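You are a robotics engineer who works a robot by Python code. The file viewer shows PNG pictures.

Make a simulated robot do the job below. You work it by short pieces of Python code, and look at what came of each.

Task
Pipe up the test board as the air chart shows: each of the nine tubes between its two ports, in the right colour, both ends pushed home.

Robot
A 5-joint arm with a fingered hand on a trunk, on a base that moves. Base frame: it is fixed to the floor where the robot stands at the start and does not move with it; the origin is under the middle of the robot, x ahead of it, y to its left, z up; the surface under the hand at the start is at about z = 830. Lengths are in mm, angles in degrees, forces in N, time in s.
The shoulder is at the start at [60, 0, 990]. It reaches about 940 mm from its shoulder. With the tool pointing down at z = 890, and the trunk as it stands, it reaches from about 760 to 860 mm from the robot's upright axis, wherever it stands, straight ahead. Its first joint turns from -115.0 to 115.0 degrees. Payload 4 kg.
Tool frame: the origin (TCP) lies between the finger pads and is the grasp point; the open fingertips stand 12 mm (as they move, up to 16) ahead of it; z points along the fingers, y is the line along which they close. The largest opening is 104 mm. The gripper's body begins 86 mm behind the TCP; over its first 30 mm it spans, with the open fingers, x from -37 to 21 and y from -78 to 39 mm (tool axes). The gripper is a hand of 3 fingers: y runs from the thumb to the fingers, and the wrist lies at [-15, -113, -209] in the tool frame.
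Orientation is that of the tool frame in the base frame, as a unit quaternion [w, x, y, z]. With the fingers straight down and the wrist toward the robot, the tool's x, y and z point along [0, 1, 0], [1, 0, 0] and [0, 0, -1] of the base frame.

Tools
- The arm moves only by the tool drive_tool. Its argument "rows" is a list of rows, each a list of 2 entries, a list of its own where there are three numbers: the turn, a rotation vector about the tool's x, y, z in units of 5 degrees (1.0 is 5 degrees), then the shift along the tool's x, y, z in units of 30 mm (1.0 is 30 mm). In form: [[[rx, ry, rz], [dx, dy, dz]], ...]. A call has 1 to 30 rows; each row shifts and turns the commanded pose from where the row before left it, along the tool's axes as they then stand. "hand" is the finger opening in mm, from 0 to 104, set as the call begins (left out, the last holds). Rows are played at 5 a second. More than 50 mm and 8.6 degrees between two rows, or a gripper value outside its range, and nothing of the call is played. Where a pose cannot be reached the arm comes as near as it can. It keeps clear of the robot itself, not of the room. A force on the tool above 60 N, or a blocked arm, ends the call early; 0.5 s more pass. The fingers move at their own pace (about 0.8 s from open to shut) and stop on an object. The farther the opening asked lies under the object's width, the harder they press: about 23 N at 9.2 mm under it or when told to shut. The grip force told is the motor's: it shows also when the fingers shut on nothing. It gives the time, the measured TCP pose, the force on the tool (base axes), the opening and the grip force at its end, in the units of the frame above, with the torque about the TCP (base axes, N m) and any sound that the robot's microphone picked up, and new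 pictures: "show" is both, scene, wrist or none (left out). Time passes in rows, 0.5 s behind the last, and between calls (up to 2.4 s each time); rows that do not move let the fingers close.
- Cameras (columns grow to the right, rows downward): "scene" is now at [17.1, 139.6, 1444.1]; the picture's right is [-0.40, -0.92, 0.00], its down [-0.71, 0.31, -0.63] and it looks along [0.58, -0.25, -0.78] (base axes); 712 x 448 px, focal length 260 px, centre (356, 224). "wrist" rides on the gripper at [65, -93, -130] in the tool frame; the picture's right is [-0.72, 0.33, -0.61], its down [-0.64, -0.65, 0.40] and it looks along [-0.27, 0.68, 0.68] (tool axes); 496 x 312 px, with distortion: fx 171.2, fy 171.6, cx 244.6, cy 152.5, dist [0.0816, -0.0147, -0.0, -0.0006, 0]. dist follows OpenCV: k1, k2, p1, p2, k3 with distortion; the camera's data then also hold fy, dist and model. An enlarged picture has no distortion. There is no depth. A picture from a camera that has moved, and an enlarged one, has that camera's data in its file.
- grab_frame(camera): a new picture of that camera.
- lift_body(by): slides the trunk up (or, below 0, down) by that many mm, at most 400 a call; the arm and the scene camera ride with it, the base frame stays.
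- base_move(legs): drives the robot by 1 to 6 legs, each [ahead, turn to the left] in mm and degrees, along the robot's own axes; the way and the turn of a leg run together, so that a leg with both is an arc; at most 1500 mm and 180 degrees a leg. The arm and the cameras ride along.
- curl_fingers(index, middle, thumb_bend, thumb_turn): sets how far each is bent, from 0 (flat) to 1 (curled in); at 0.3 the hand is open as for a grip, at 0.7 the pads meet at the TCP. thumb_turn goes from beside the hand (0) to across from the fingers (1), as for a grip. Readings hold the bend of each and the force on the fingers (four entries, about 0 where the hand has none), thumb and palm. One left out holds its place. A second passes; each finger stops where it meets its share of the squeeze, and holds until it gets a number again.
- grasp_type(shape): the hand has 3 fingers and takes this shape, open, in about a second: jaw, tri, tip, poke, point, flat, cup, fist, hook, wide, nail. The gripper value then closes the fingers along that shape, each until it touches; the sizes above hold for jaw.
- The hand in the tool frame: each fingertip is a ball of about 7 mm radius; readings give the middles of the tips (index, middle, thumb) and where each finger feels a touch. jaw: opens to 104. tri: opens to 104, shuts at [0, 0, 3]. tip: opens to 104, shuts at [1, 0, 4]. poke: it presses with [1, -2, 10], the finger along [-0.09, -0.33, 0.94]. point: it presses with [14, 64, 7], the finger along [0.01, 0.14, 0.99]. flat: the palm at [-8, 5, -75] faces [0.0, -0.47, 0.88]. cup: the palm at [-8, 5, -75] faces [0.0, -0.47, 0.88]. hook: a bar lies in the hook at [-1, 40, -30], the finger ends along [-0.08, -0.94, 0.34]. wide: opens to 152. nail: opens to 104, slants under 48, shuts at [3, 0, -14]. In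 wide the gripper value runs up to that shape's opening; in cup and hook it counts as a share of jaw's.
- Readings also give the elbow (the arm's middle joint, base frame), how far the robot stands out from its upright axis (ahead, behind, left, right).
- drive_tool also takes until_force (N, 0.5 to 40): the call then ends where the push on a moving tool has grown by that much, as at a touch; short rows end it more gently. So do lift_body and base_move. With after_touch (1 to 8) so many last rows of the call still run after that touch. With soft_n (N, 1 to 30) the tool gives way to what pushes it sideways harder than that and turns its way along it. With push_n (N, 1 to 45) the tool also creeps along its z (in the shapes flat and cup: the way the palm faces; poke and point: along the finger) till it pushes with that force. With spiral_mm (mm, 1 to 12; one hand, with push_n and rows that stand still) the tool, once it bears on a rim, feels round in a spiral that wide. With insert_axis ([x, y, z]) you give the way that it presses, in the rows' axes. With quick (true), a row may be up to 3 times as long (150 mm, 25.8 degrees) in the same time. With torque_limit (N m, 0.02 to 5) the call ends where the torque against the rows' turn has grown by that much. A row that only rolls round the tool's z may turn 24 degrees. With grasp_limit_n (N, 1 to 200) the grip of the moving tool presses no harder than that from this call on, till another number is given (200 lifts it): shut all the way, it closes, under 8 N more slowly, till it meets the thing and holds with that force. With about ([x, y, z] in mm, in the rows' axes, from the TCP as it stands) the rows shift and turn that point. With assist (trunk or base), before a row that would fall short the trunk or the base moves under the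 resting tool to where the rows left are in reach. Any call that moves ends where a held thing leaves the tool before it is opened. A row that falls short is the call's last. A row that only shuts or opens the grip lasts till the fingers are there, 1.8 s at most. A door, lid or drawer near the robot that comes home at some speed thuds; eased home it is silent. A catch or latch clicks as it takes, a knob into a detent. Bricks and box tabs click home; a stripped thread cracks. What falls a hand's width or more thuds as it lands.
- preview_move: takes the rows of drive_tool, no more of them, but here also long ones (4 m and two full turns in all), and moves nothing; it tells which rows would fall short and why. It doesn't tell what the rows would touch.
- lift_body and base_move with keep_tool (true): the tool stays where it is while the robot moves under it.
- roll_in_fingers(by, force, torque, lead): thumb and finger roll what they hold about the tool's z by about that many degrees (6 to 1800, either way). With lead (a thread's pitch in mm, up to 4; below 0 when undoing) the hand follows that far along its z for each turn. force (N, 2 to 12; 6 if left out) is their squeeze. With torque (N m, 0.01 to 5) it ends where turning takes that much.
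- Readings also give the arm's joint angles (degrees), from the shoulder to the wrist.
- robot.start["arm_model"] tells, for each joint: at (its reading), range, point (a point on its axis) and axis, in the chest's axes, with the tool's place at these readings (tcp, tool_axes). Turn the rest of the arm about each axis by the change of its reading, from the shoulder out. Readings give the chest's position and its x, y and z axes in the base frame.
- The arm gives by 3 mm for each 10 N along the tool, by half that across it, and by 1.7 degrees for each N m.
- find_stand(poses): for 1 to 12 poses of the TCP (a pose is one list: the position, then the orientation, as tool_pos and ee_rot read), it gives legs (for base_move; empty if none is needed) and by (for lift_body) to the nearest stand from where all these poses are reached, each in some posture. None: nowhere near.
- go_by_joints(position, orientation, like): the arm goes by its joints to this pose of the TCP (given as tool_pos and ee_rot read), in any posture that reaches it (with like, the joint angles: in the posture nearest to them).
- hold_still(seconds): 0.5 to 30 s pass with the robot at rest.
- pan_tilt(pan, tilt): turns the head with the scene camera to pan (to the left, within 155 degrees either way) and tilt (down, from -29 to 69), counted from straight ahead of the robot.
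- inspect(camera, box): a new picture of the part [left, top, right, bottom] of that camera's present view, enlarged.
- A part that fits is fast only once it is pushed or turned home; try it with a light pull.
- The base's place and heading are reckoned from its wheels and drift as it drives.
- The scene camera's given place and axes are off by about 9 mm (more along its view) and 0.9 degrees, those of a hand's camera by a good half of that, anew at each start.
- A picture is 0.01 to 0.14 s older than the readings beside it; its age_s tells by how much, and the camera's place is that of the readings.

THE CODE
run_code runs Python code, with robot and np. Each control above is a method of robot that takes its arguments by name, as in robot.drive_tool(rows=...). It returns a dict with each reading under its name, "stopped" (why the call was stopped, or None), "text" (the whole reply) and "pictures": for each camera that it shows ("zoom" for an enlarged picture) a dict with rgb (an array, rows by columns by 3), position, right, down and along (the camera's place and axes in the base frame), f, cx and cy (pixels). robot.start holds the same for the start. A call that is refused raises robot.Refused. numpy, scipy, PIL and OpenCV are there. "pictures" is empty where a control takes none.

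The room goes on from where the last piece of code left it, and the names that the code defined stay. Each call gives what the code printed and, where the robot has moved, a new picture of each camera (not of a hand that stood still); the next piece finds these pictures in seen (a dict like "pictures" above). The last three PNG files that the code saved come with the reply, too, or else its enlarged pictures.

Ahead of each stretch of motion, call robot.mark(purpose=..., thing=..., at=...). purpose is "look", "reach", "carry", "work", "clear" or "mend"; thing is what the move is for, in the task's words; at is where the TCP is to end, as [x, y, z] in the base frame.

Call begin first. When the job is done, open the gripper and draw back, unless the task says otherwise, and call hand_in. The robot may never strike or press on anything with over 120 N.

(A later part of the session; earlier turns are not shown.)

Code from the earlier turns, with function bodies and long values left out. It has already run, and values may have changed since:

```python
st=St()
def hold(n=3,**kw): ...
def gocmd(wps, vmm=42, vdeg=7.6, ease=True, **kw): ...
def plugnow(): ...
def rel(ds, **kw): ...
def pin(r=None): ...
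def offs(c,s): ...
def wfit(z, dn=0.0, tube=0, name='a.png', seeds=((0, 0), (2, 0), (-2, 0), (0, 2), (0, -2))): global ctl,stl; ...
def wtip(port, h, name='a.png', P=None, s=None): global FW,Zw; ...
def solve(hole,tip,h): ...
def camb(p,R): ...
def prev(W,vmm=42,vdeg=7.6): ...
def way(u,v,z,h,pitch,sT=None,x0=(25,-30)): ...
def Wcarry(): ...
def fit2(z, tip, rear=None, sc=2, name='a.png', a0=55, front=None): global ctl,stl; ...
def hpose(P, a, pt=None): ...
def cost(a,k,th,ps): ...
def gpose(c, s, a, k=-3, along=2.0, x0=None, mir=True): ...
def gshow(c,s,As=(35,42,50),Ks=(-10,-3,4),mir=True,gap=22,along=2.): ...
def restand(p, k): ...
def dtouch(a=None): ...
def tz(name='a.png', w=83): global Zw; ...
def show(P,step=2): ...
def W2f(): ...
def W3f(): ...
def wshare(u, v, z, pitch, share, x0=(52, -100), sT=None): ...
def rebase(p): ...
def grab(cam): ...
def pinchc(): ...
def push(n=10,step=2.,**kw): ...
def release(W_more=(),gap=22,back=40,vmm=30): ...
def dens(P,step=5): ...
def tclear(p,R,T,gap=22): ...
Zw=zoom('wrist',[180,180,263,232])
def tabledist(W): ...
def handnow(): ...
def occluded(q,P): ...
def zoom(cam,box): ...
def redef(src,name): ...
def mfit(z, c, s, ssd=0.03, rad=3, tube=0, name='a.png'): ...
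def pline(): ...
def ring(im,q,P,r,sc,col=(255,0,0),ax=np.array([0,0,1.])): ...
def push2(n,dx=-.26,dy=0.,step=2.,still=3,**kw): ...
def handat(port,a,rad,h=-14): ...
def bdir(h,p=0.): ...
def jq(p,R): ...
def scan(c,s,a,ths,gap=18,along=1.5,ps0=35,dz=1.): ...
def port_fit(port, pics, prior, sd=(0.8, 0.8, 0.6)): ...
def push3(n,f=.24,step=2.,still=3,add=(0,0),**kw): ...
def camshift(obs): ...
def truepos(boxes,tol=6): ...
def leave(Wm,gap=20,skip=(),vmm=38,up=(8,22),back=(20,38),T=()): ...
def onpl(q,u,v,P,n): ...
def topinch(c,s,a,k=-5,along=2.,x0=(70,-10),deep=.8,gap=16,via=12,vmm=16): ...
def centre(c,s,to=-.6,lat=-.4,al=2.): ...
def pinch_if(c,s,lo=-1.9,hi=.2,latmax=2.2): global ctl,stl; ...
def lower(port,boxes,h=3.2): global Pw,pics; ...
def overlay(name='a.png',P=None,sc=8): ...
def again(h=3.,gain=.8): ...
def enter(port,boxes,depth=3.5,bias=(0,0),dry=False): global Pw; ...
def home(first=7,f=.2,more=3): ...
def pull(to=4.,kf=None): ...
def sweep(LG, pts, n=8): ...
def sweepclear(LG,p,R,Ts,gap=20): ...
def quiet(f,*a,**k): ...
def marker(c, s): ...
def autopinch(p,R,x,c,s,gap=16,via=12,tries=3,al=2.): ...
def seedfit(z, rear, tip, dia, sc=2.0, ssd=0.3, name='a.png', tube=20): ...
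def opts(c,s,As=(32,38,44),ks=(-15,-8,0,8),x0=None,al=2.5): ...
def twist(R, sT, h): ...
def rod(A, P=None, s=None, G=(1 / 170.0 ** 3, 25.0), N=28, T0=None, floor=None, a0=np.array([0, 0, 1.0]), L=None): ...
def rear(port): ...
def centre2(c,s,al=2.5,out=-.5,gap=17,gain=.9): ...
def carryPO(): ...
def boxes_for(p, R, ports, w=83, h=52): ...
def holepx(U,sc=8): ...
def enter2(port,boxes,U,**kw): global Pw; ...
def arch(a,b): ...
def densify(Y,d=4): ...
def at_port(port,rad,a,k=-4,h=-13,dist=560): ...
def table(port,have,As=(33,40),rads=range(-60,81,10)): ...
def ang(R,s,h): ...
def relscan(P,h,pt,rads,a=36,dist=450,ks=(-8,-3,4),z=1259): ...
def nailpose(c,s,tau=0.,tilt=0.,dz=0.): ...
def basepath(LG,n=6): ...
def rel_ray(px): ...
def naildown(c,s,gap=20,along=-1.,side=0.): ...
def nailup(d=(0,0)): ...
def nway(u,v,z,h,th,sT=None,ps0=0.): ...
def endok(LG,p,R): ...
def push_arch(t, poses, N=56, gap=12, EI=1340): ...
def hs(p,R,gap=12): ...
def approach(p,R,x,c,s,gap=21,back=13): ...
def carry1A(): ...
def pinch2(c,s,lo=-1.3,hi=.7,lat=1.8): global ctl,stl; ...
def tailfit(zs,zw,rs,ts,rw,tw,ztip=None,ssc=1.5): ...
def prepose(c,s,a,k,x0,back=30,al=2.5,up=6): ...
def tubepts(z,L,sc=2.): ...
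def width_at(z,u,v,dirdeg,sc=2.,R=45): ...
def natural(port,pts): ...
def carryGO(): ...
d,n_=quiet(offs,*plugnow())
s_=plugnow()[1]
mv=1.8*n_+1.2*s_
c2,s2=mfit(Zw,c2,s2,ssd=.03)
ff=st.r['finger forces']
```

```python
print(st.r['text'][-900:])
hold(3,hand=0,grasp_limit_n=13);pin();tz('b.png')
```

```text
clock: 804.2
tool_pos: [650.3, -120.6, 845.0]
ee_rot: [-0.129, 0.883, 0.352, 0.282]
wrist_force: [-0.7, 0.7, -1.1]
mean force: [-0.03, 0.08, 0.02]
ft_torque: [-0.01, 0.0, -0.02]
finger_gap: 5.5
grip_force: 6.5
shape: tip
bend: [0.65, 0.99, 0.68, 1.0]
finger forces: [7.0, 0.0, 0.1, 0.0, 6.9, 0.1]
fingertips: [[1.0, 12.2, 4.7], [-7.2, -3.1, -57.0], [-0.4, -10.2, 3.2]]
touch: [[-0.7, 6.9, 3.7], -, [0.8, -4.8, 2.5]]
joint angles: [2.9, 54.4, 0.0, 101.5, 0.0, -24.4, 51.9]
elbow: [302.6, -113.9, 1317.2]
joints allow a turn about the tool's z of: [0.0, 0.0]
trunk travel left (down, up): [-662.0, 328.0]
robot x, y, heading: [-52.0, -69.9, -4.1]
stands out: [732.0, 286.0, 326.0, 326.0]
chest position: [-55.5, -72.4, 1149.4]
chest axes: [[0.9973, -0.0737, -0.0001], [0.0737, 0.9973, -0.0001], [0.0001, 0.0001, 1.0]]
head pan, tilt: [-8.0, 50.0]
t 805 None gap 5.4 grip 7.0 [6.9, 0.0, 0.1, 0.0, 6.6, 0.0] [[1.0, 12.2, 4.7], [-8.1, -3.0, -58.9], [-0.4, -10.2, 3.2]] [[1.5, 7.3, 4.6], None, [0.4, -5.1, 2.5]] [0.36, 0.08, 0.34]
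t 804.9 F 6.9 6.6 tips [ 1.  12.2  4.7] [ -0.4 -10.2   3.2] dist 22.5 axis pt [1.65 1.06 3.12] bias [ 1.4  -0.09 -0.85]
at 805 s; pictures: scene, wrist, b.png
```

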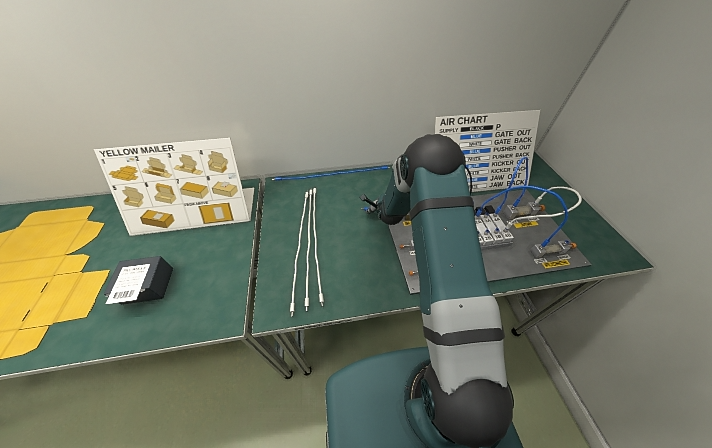

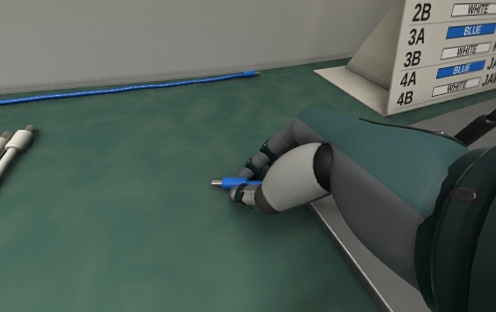

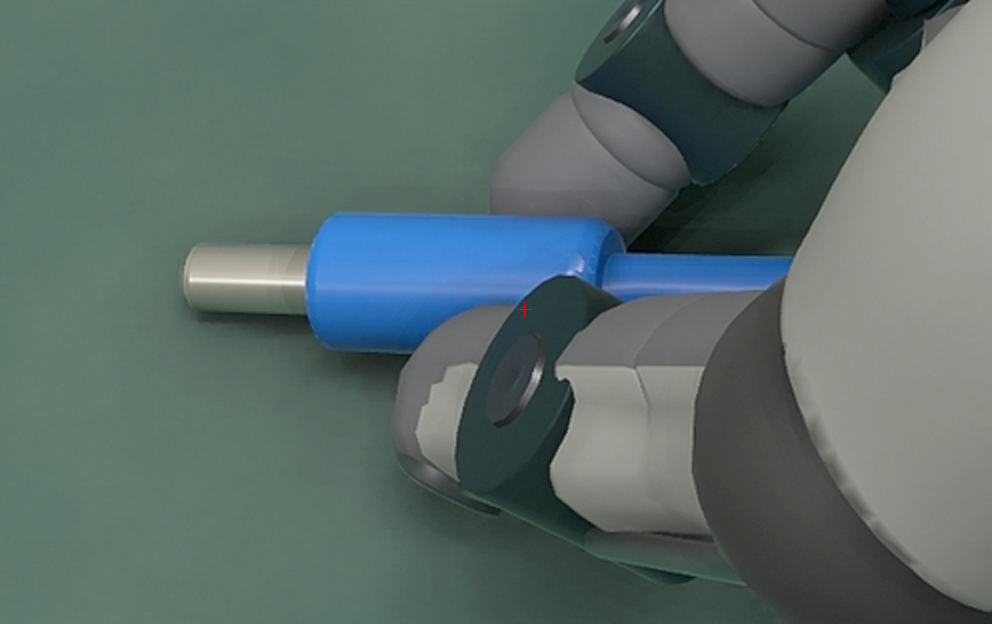

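```python
c2,s2=plugnow();d,n_=quiet(offs,c2,s2);mv=-.6*n_+3.8*s2+.3*pline();print(mv)
rel([[0,0,0],[0,0,0],mv/2,mv/2,[0,0,0],[0,0,0]],hand=20,grasp_limit_n=12);tz('b.png');c2,s2=mfit(Zw,c2,s2,ssd=.03);print(marker(c2,s2))
```

```text
[ 2.68  2.7  -0.65]
t 807 None pos [ 654.1 -117.3  844.7] F [0.3, -0.5, 0.2] [-0.36, 0.0, 0.03] fing [0.0, 0.1, 0.0, 0.0, 0.0, 0.0] []
cost 3 n [37] c [ 655.43 -112.24  841.97] hd 47 pitch -20 sd [0.64 0.31 1.06] [0.6 0.8] 
score 76
outward -0.4 along 2.1 toward index -2.1 skew 0 a,k [34. -2.]
0.9846500634028221
at 807 s; pictures: scene, wrist, b.png, a.png
```

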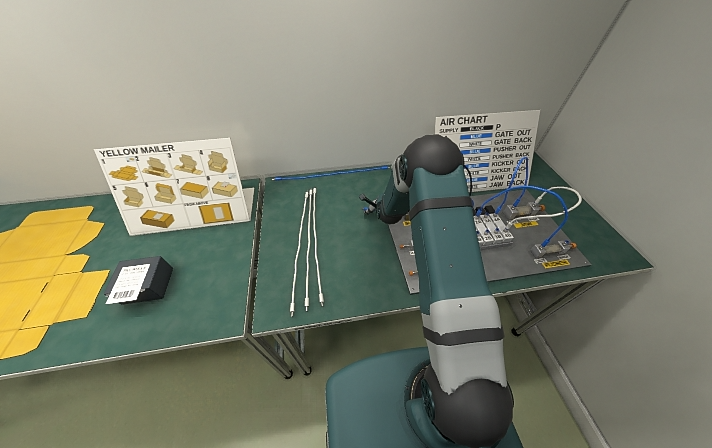

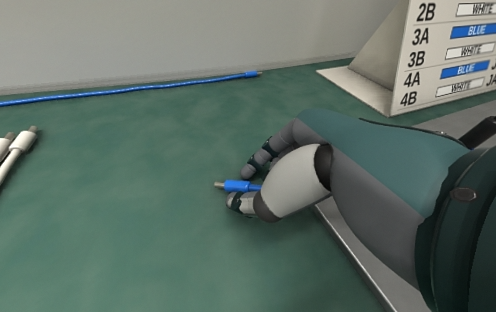

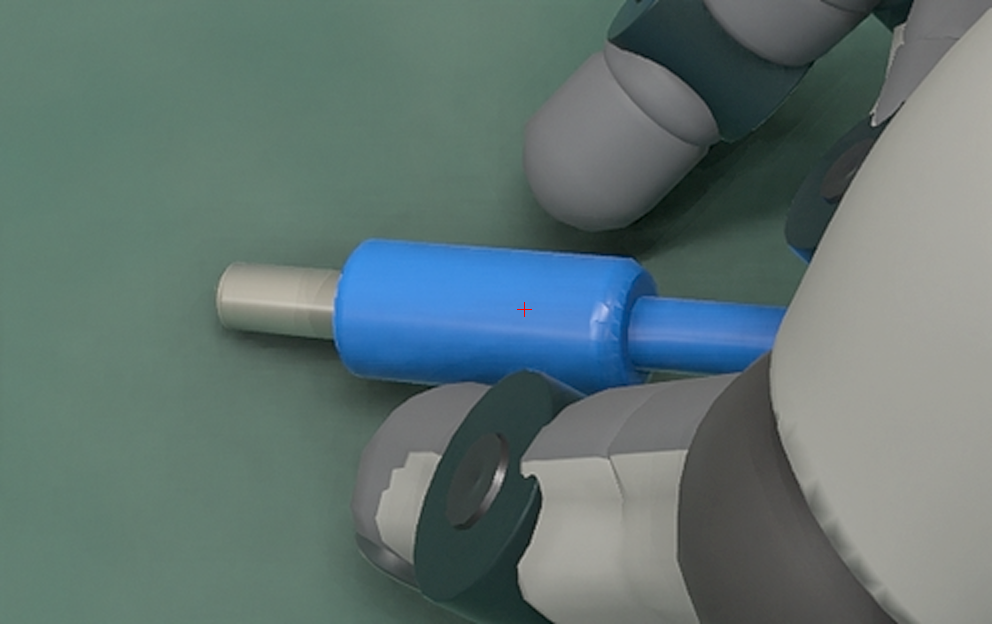

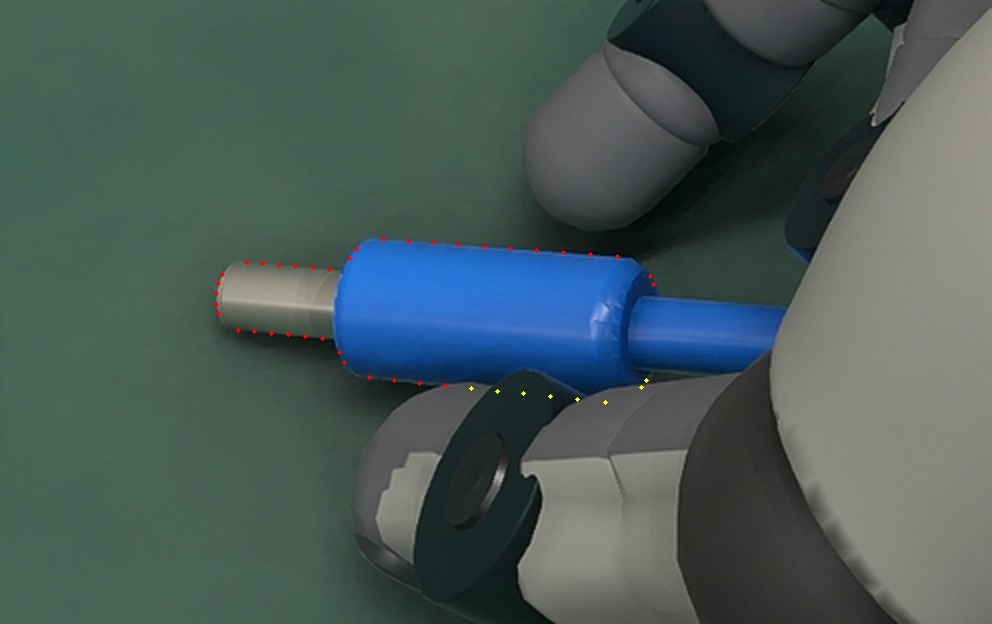

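```python
c2,s2=centre2(c2,s2,al=1.5,out=-.8,gap=20,gain=.8)
ok=pinch2(c2,s2,lo=-1.8,hi=.2,lat=2);ff=st.r['finger forces']
if min(ff[0],ff[4])>10:
    W=carryGO();robot.mark(purpose='carry',thing='blue tube 1A to GATE OUT',at=W[-1][:3].round().tolist())
    st.cmd=None;gocmd(W,vmm=30,vdeg=5);pin();tz('c.png');wfit(Zw,name=None)
```

```text
move [-0.91  1.33 -0.42]
cost 3 n [37] c [ 653.27 -111.02  843.03] hd 45 pitch -19 sd [0.58 0.3  0.97] [0.5 0.8] 
score 79
outward -0.9 along 0.9 toward index -2.2 skew 2 a,k [34. -0.]
mark 0.8
not centred
at 808 s; pictures: scene, wrist, b.png, a.png
```

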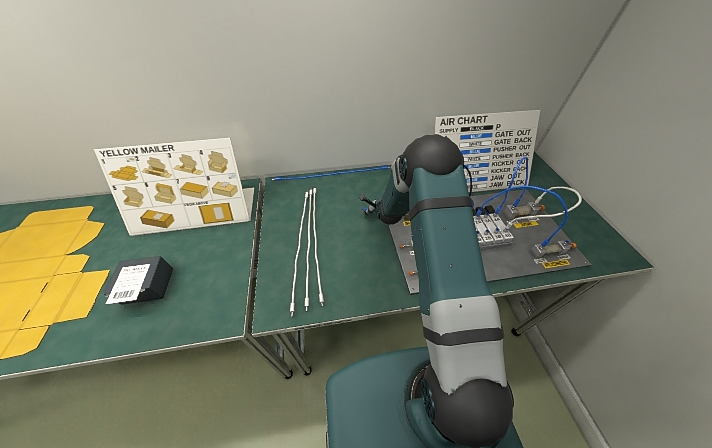

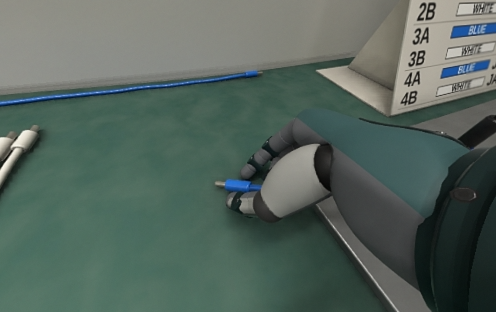

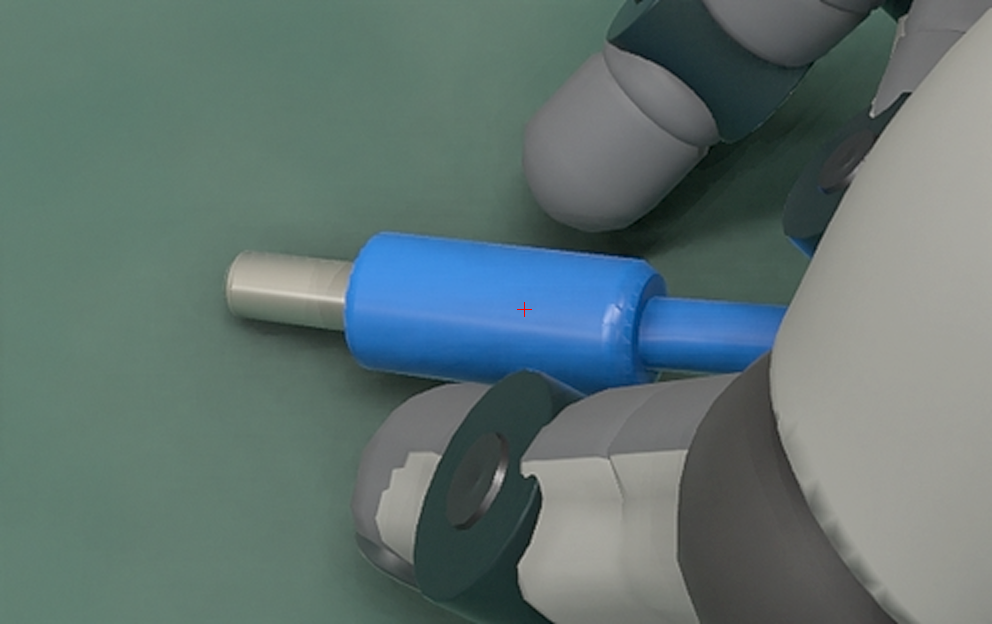

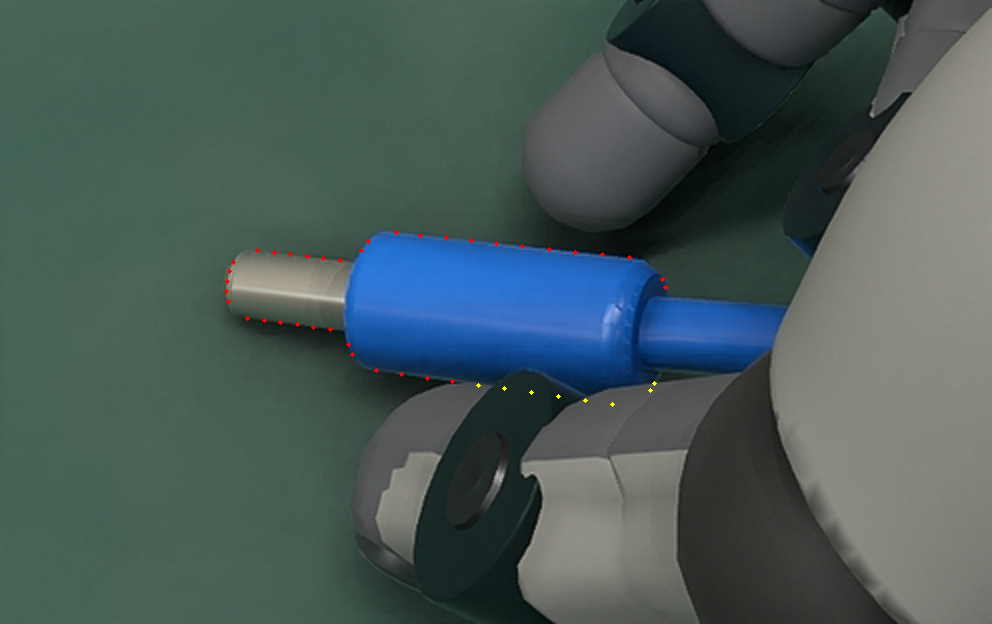

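```python
ok=pinch2(c2,s2,lo=-1.8,hi=.2,lat=3);ff=st.r['finger forces']
if min(ff[0],ff[4])>10:
    W=carryGO();robot.mark(purpose='carry',thing='blue tube 1A to GATE OUT',at=W[-1][:3].round().tolist())
    st.cmd=None;gocmd(W,vmm=30,vdeg=5);pin();tz('c.png');wfit(Zw,name=None)
```

```text
t 810 None gap 5.3 grip 5.4 [6.7, 0.0, 0.0, 0.1, 7.0, 0.1] [[1.2, 9.3, 4.5], [-8.4, -3.2, -56.9], [-0.1, -12.2, 2.6]] [[-0.3, 5.2, 4.6], None, [0.2, -7.1, 4.4]] [0.09, -0.03, -0.04]
t 809.9 F 6.7 7.0 tips [1.2 9.3 4.5] [ -0.1 -12.2   2.6] dist 21.6 axis pt [-0.84 -0.94  5.48] bias [-1.58  0.01  1.95]
cost 4 n [34] c [ 653.54 -111.45  842.09] hd 49 pitch -18 sd [0.37 0.22 0.61] [0.6 0.9] 
outward 0.3 along 1.1 toward index -0.5 skew 2 a,k [36. -4.]
at 810 s; pictures: scene, wrist, b.png
```

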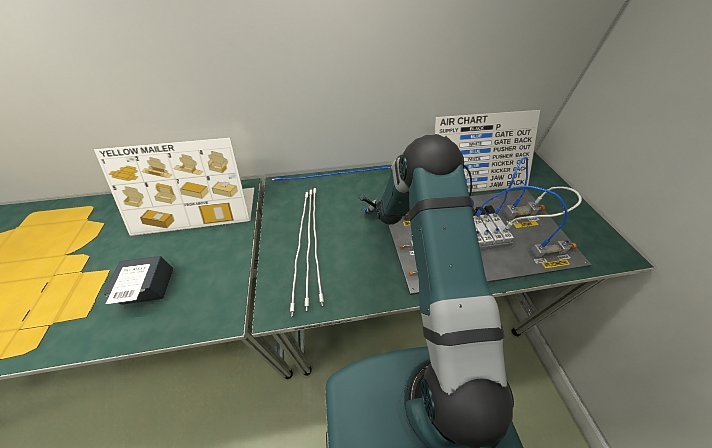

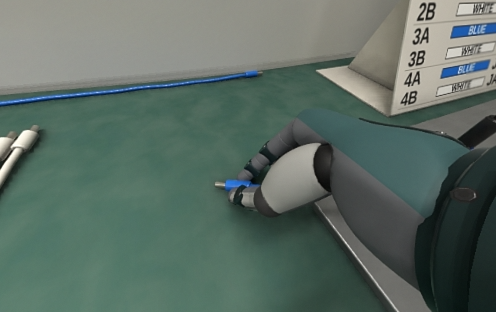

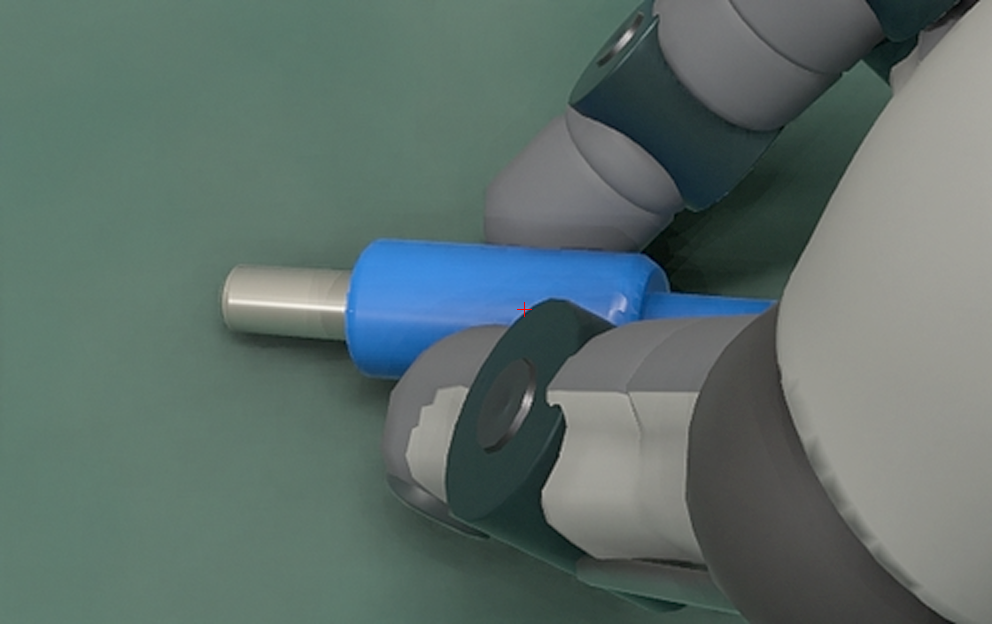

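```python
hold(3,hand=4,grasp_limit_n=12);pin();tz('b.png');wfit(Zw,name=None)
```

```text
t 811 None gap 5.5 grip 0.1 [1.1, 0.0, 0.1, 0.0, 1.4, 0.0] [[0.4, 10.9, 4.7], [-7.5, -1.6, -56.6], [1.2, -13.2, 2.6]] [[0.8, 4.8, 5.1], None, [1.0, -6.2, 3.8]] [-0.39, -0.06, -0.23]
t 811.3 F 1.1 1.4 tips [ 0.4 10.9  4.7] [  1.2 -13.2   2.6] dist 24.2 axis pt [ 1.   -0.73  5.09] bias [ 0.2  -0.06  1.29]
cost 3 n [34] c [ 654.51 -111.27  842.02] hd 46 pitch -18 sd [0.35 0.21 0.57] [0.5 0.8] 
outward 0.1 along 1.6 toward index -0.2 skew 2 a,k [36. -1.]
at 811 s; pictures: scene, wrist, b.png
```

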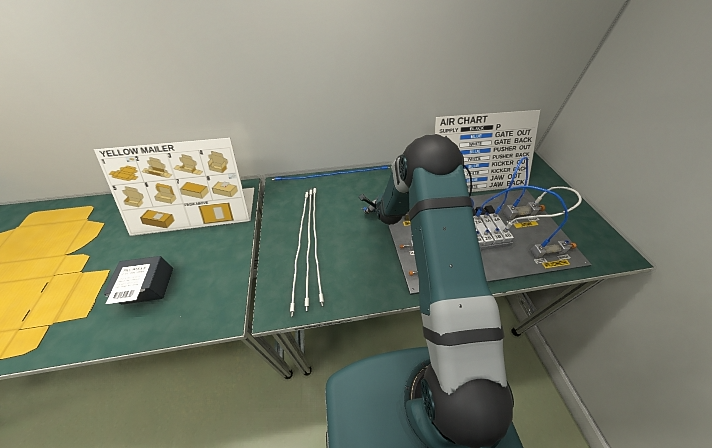

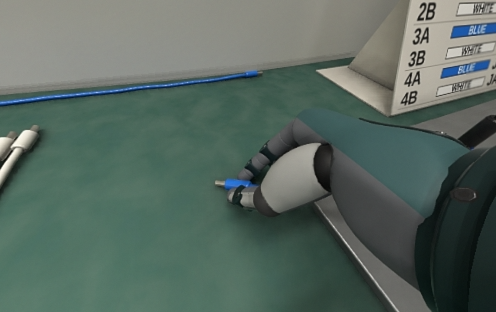

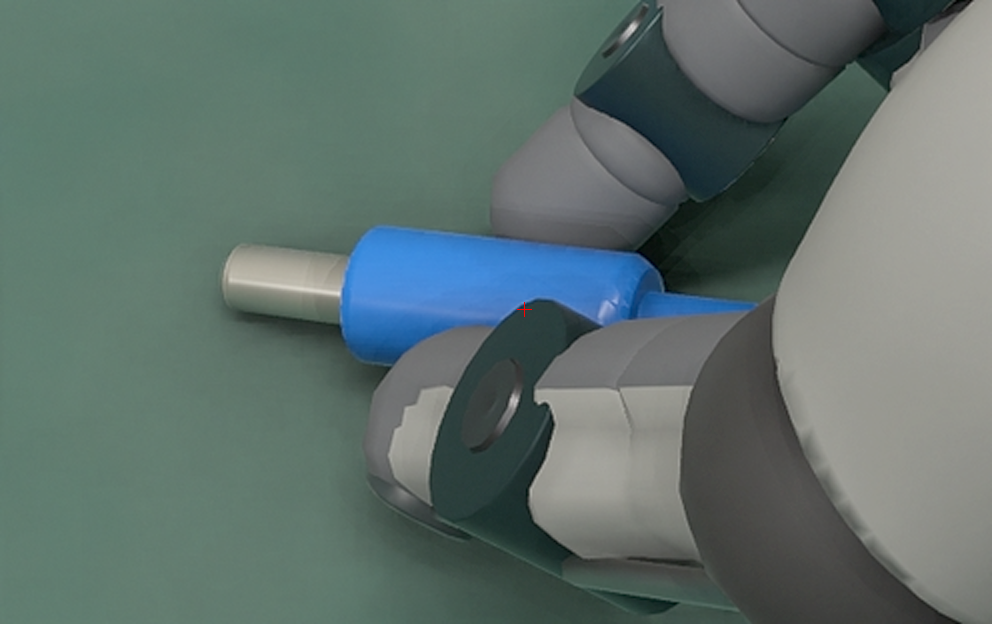

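```python
hold(4,hand=0,grasp_limit_n=16);pin();tz('b.png');wfit(Zw,name=None);print(st.r['bend'])
```

```text
t 813 None gap 3.9 grip 7.4 [7.4, 0.0, 0.0, 0.0, 7.4, 0.0] [[1.0, 9.9, 4.7], [-8.2, -3.0, -57.7], [2.1, -11.9, 3.2]] [[1.1, 4.9, 5.6], None, [2.7, -6.0, 3.8]] [-0.13, 0.1, 0.16]
t 813.0 F 7.4 7.4 tips [1.  9.9 4.7] [  2.1 -11.9   3.2] dist 21.9 axis pt [ 2.23 -0.53  5.46] bias [0.66 0.03 1.53]
cost 3 n [34] c [ 654.38 -111.15  842.25] hd 47 pitch -19 sd [0.38 0.21 0.6 ] [0.5 0.8] 
outward 0.2 along 1.3 toward index -0.4 skew -1 a,k [35. -2.]
[0.66, 1.0, 0.67, 1.0]
at 813 s; pictures: scene, wrist, b.png
```

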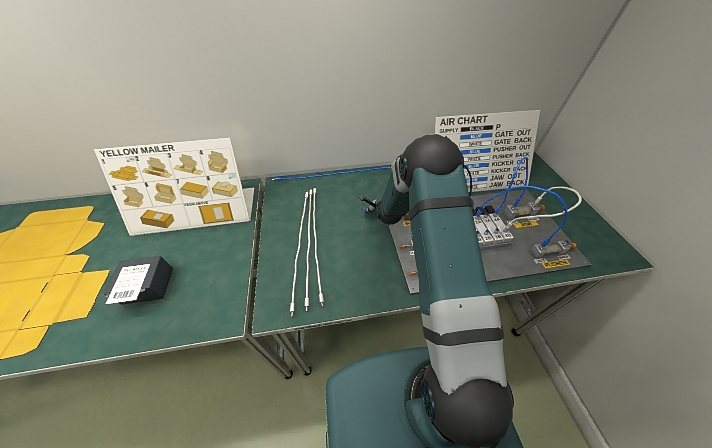

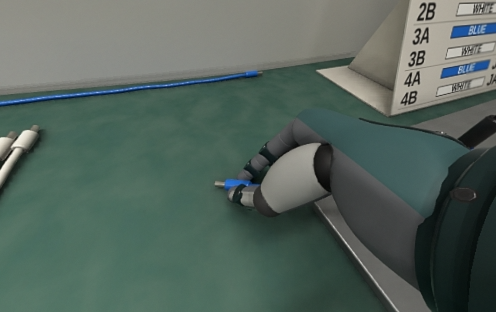

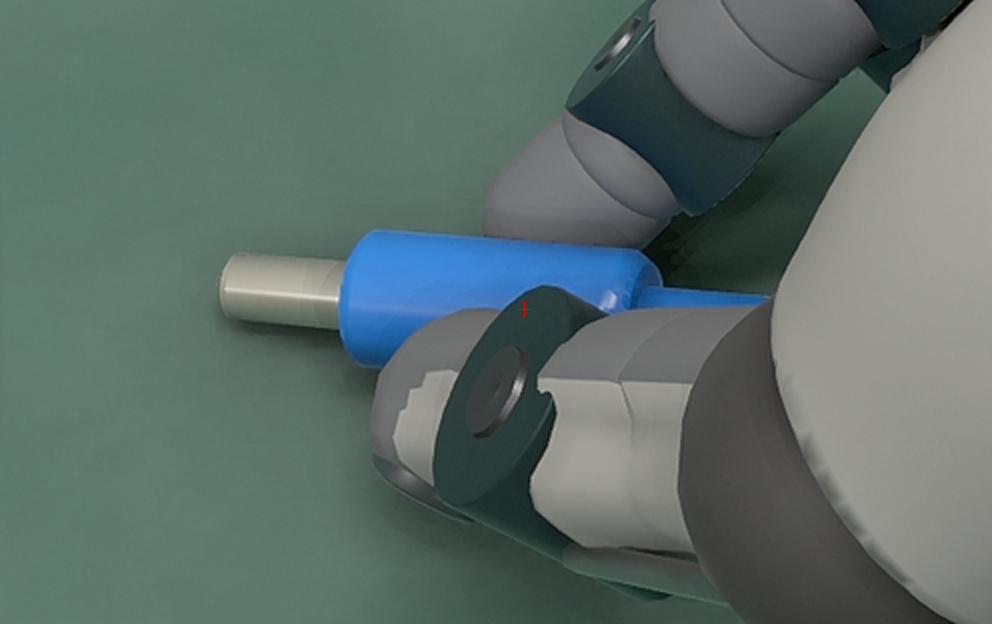

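```python
c2,s2=plugnow();d,n_=quiet(offs,c2,s2);mv=1.2*n_-2.2*pline()-.6*s2
rel([[0,0,0],[0,0,0],mv/2,mv/2,[0,0,0],[0,0,0]],hand=28,grasp_limit_n=12);tz('b.png');c2,s2=mfit(Zw,c2-2*pline(),s2,ssd=.03);print(marker(c2,s2),st.r['fingertips'],st.r['finger_gap'],st.r.get('touch'))
```

```text
t 815 None pos [ 651.8 -115.8  842.2] F [-0.3, 0.1, -0.2] [0.3, 0.27, 0.04] fing [0.0, 0.1, 0.0, 0.0, 0.0, 0.0] []
cost 1 n [45] c [ 654.95 -110.3   841.38] hd 44 pitch -19 sd [0.37 0.2  0.63] [0.4 0.7] 
score 97
outward -2.6 along 3.0 toward index -1.1 skew 1 a,k [35.  0.]
-1.0156931122401252 [[-0.3, 21.6, 4.1], [-8.5, -4.5, -47.5], [0.5, -21.5, 2.7]] 27.9 None
at 815 s; pictures: scene, wrist, b.png, a.png
```

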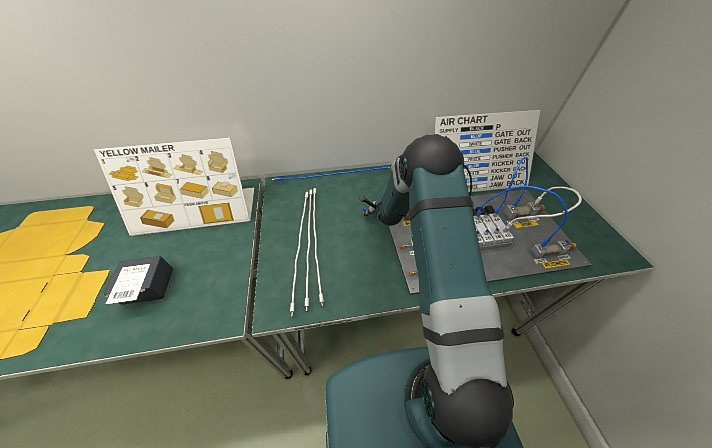

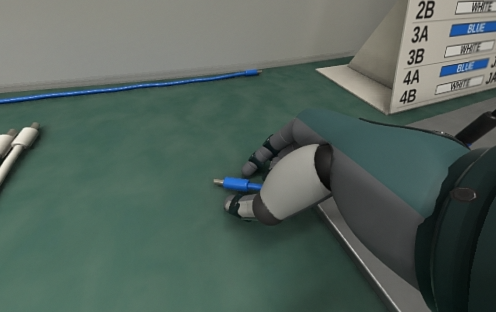

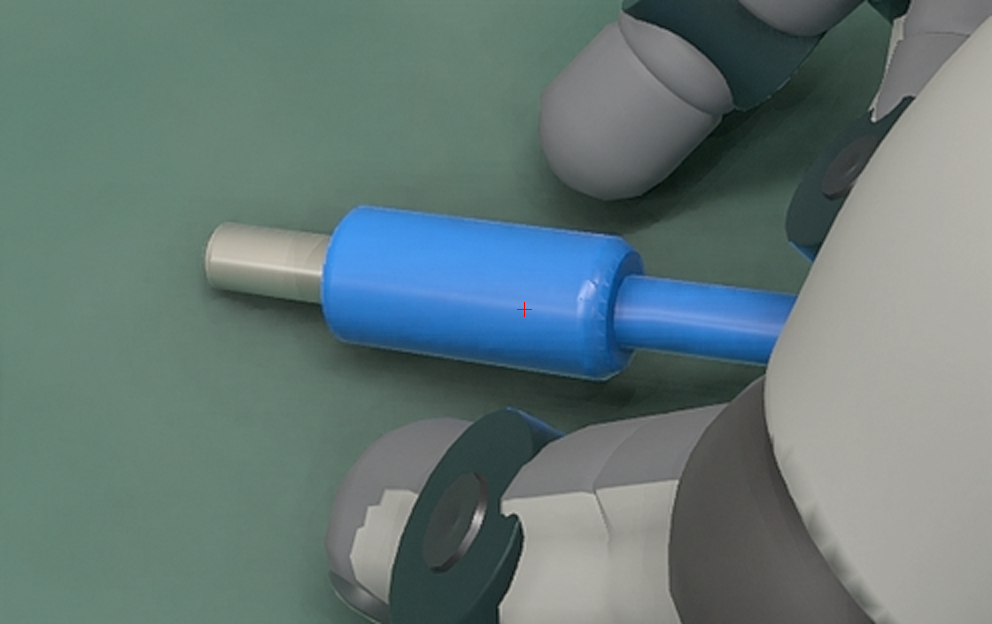

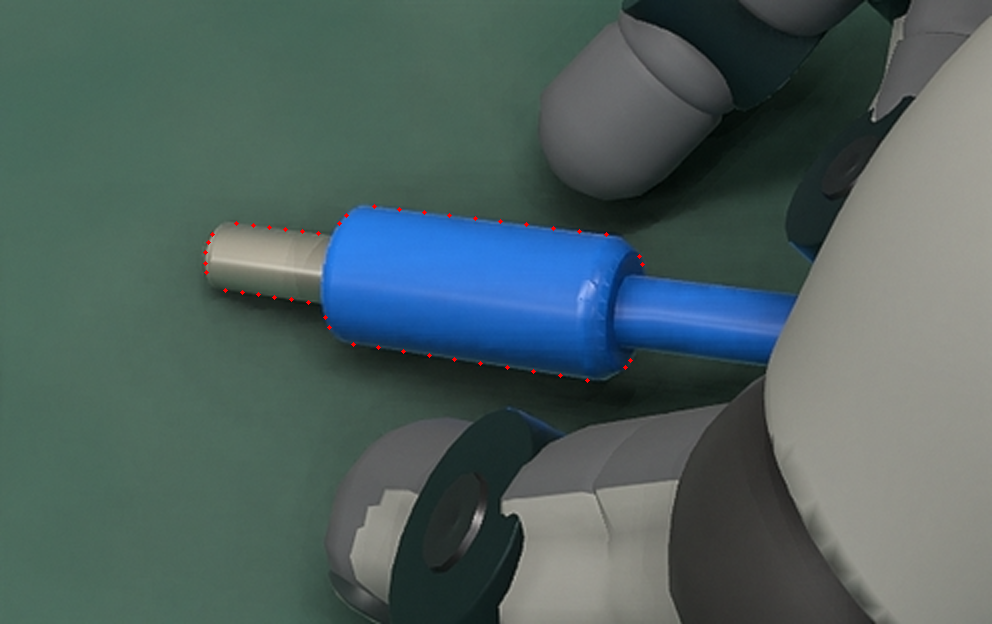

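```python
ok=pinch2(c2,s2,lo=-3,hi=.2,lat=3);ff=st.r['finger forces'];d,_=quiet(offs,*plugnow())
if min(ff[0],ff[4])>6.4 and -2.4<d<.4:
    W=carryGO();robot.mark(purpose='carry',thing='blue tube 1A to GATE OUT',at=W[-1][:3].round().tolist())
    st.cmd=None;gocmd(W,vmm=30,vdeg=5);pin();tz('c.png');wfit(Zw,name=None)
```

```text
t 817 None gap 5.2 grip 11.9 [11.8, 0.1, 0.0, 0.0, 11.1, 0.0] [[2.4, 9.0, 3.5], [-9.3, -2.8, -56.7], [-0.2, -13.2, 2.5]] [[1.8, 5.5, 3.3], None, [2.1, -7.6, 1.8]] [-0.05, 0.0, -0.06]
t 817.3 F 11.8 11.1 tips [2.4 9.  3.5] [ -0.2 -13.2   2.5] dist 22.4 axis pt [ 2.52 -1.23  2.08] bias [ 1.15 -0.36 -0.94]
cost 6 n [36] c [ 655.53 -109.83  841.14] hd 49 pitch -17 sd [0.49 0.27 0.79] [0.7 1. ] 
outward -1.8 along 3.7 toward index 0.6 skew 2 a,k [37. -4.]
t 822 stop None pos [ 444.5 -309.9  929. ] err [-3.01  2.36  0.14] rot err 0.3 F [-0.4, -0.5, 0.3] gap 5.2 grip 11.9
t 822.1 F 11.7 11.0 tips [2.4 9.  3.5] [ -0.2 -13.2   2.5] dist 22.4 axis pt [ 3.06 -1.13  1.67] bias [ 1.81 -0.26 -1.35]
cost 6 n [33] c [ 443.8  -309.65  921.65] hd -115 pitch -89 sd [0.7  0.61 0.42] [1.5 0.4] 
outward -1.4 along 4.1 toward index 1.1 skew 1 a,k [35. -5.]
at 822 s; pictures: scene, wrist, b.png, c.png
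```

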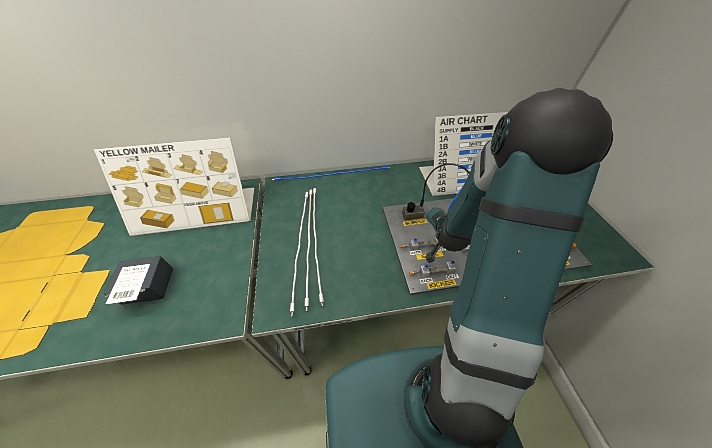

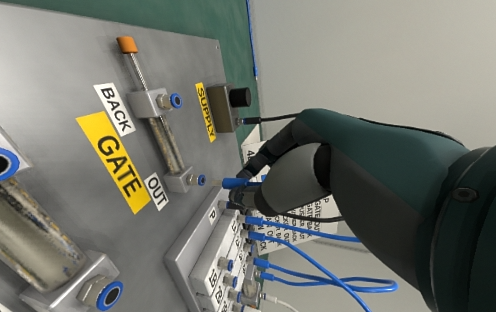

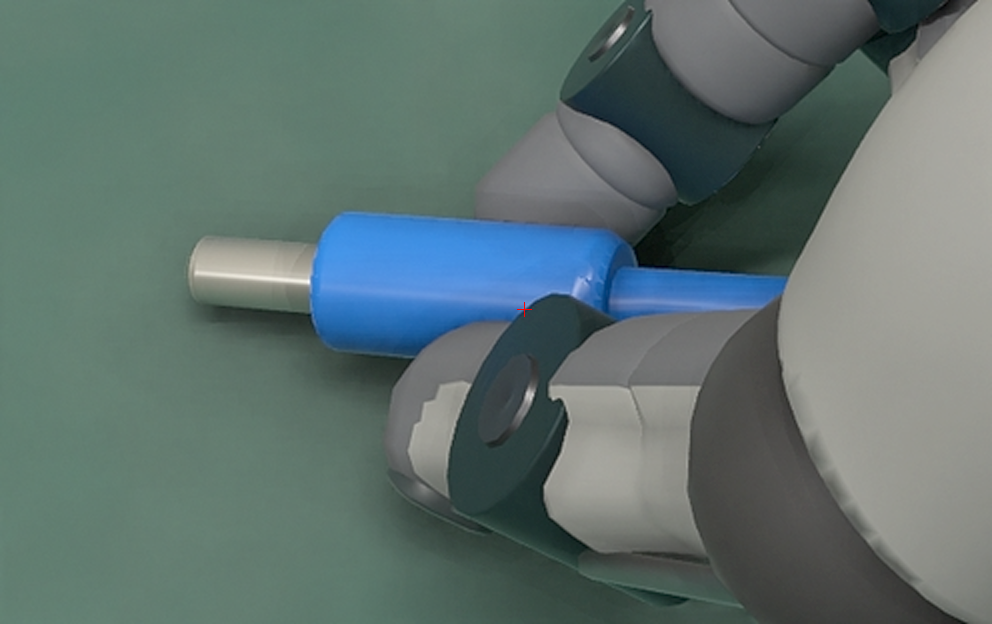

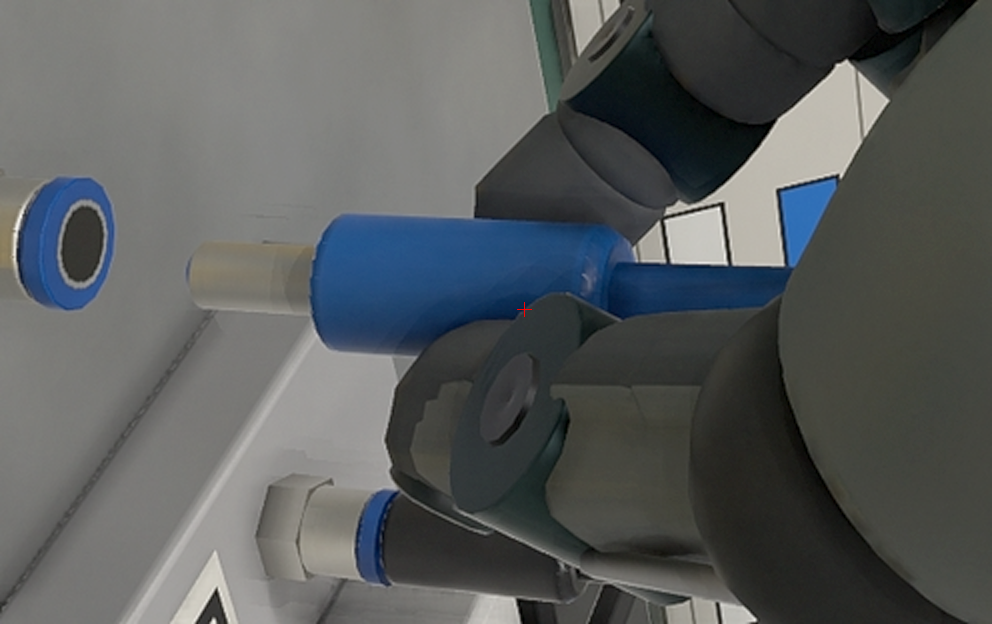

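```python
BX=[[165,154,248,206],[135,75,218,127],[72,260,155,312]]
lower('GO',BX,h=3.5);pin()
```

```text
anchor [('GO', 0.03), ('GB', 0.02), ('KO', 0.01)] [ 0.37  1.56 -1.78  0.19  0.03 -0.  ] sd [0.16 0.2  0.17]
offset [ 0.34  1.72 -1.78]
t 823 stop None pos [ 445.3 -311.   918.7] err [-3.37  0.64  0.73] rot err 0.3 F [0.3, 0.5, -0.1] gap 5.2 grip 11.7
cost 6 n [31] c [ 444.69 -310.57  911.39] hd 149 pitch -89 sd [0.72 0.64 0.44] [1.1 0.4] 
outward -1.4 along 4.0 toward index 1.1 skew 0 a,k [36. -6.]
px/mm x [ 19. -29.] y [-13. -34.] z [39.  2.] hole at [399. 305.]
tip-hole [-2.11 -0.38  4.27] [-0.01  0.01 -1.  ]
t 823.4 F 11.5 11.1 tips [2.4 9.  3.5] [ -0.2 -13.2   2.5] dist 22.4 axis pt [ 2.11 -1.4   1.59] bias [ 0.81 -0.   -1.53]
at 823 s; pictures: scene, wrist, b.png, a.png
```

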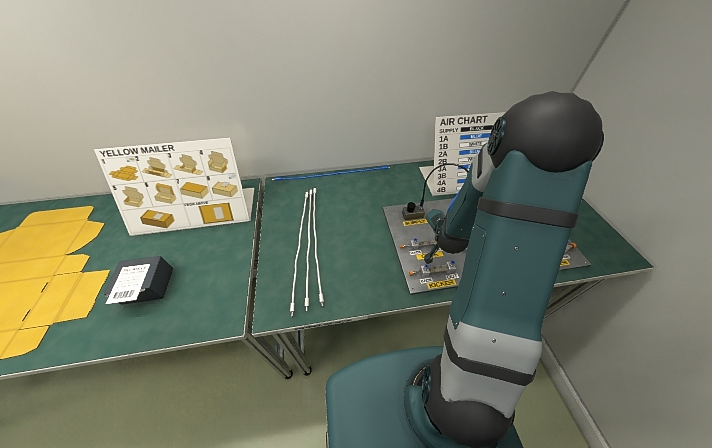

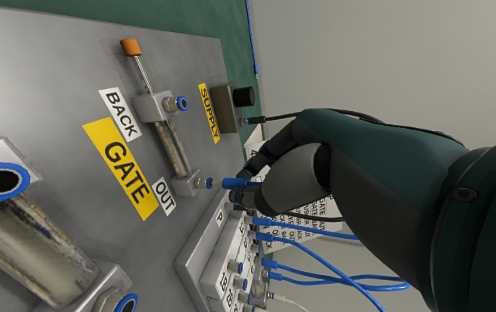

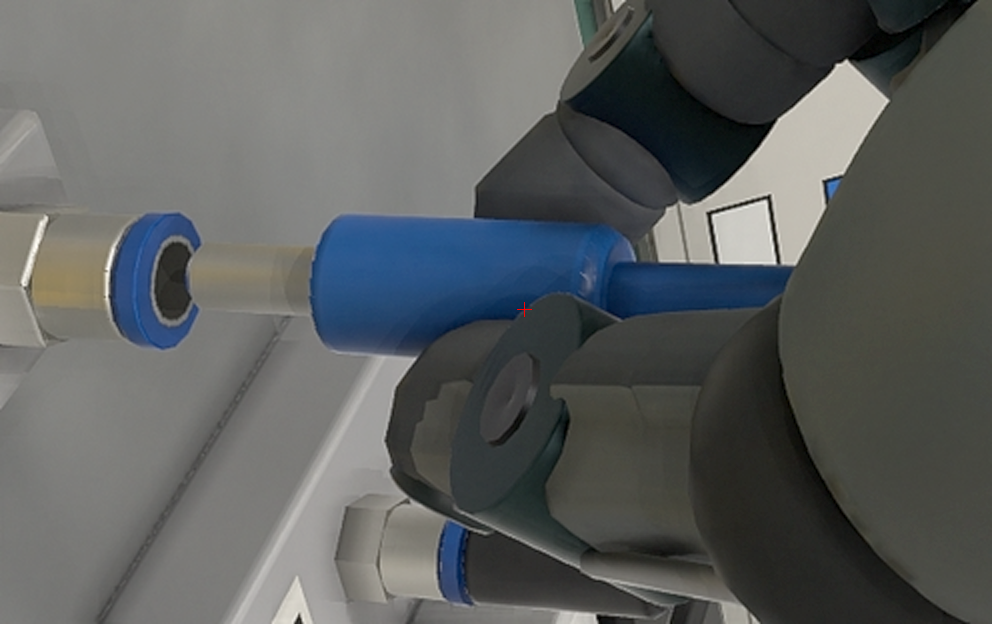

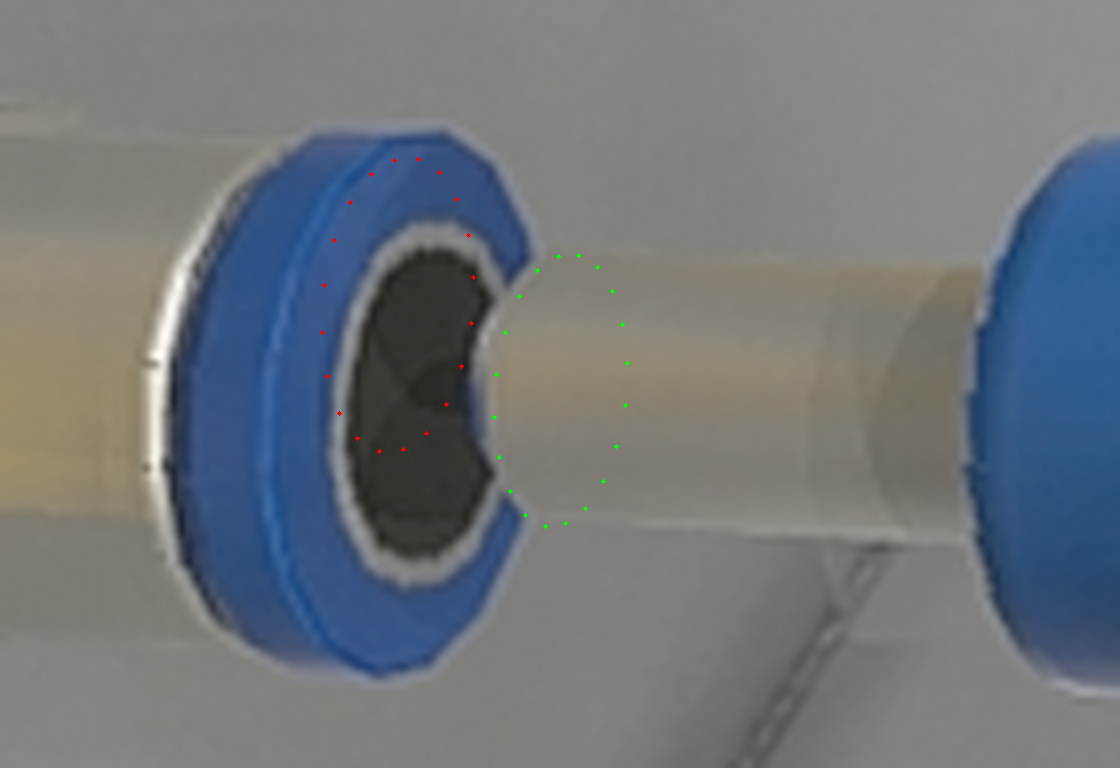

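```python
robot.mark(purpose='work',thing='blue plug into GATE OUT',at=(st.p-[0,0,17]).round().tolist())
enter2('GO',[[140,78,223,130],[0,154,83,206]],(425,402))
```

```text
anchor [('GB', 0.01), ('GO', 0.02)] [-0.21 -0.75 -1.6   0.06  0.   -0.04] sd [0.4  0.19 0.28]
tip-hole [-1.56  2.05  4.09]
t 825 None pos [ 447.5 -311.6  911.4] F [-0.3, 0.4, 2.4] [-0.24, 0.11, 2.01] fing [11.9, 0.0, 0.1, 0.1, 11.2, 0.0] []
px/mm x [ 18. -30.] y [-12. -34.] z [40.  2.] hole at [665. 461.]
[ 0.54  1.44 -3.21]
t 825.3 F 11.9 11.2 tips [2.4 9.  3.5] [ -0.4 -11.8   3.3] dist 21.0 axis pt [ 1.84 -1.12  0.93] bias [ 0.78 -0.34 -2.64]
at 825 s; pictures: scene, wrist, b.png, a.png
```

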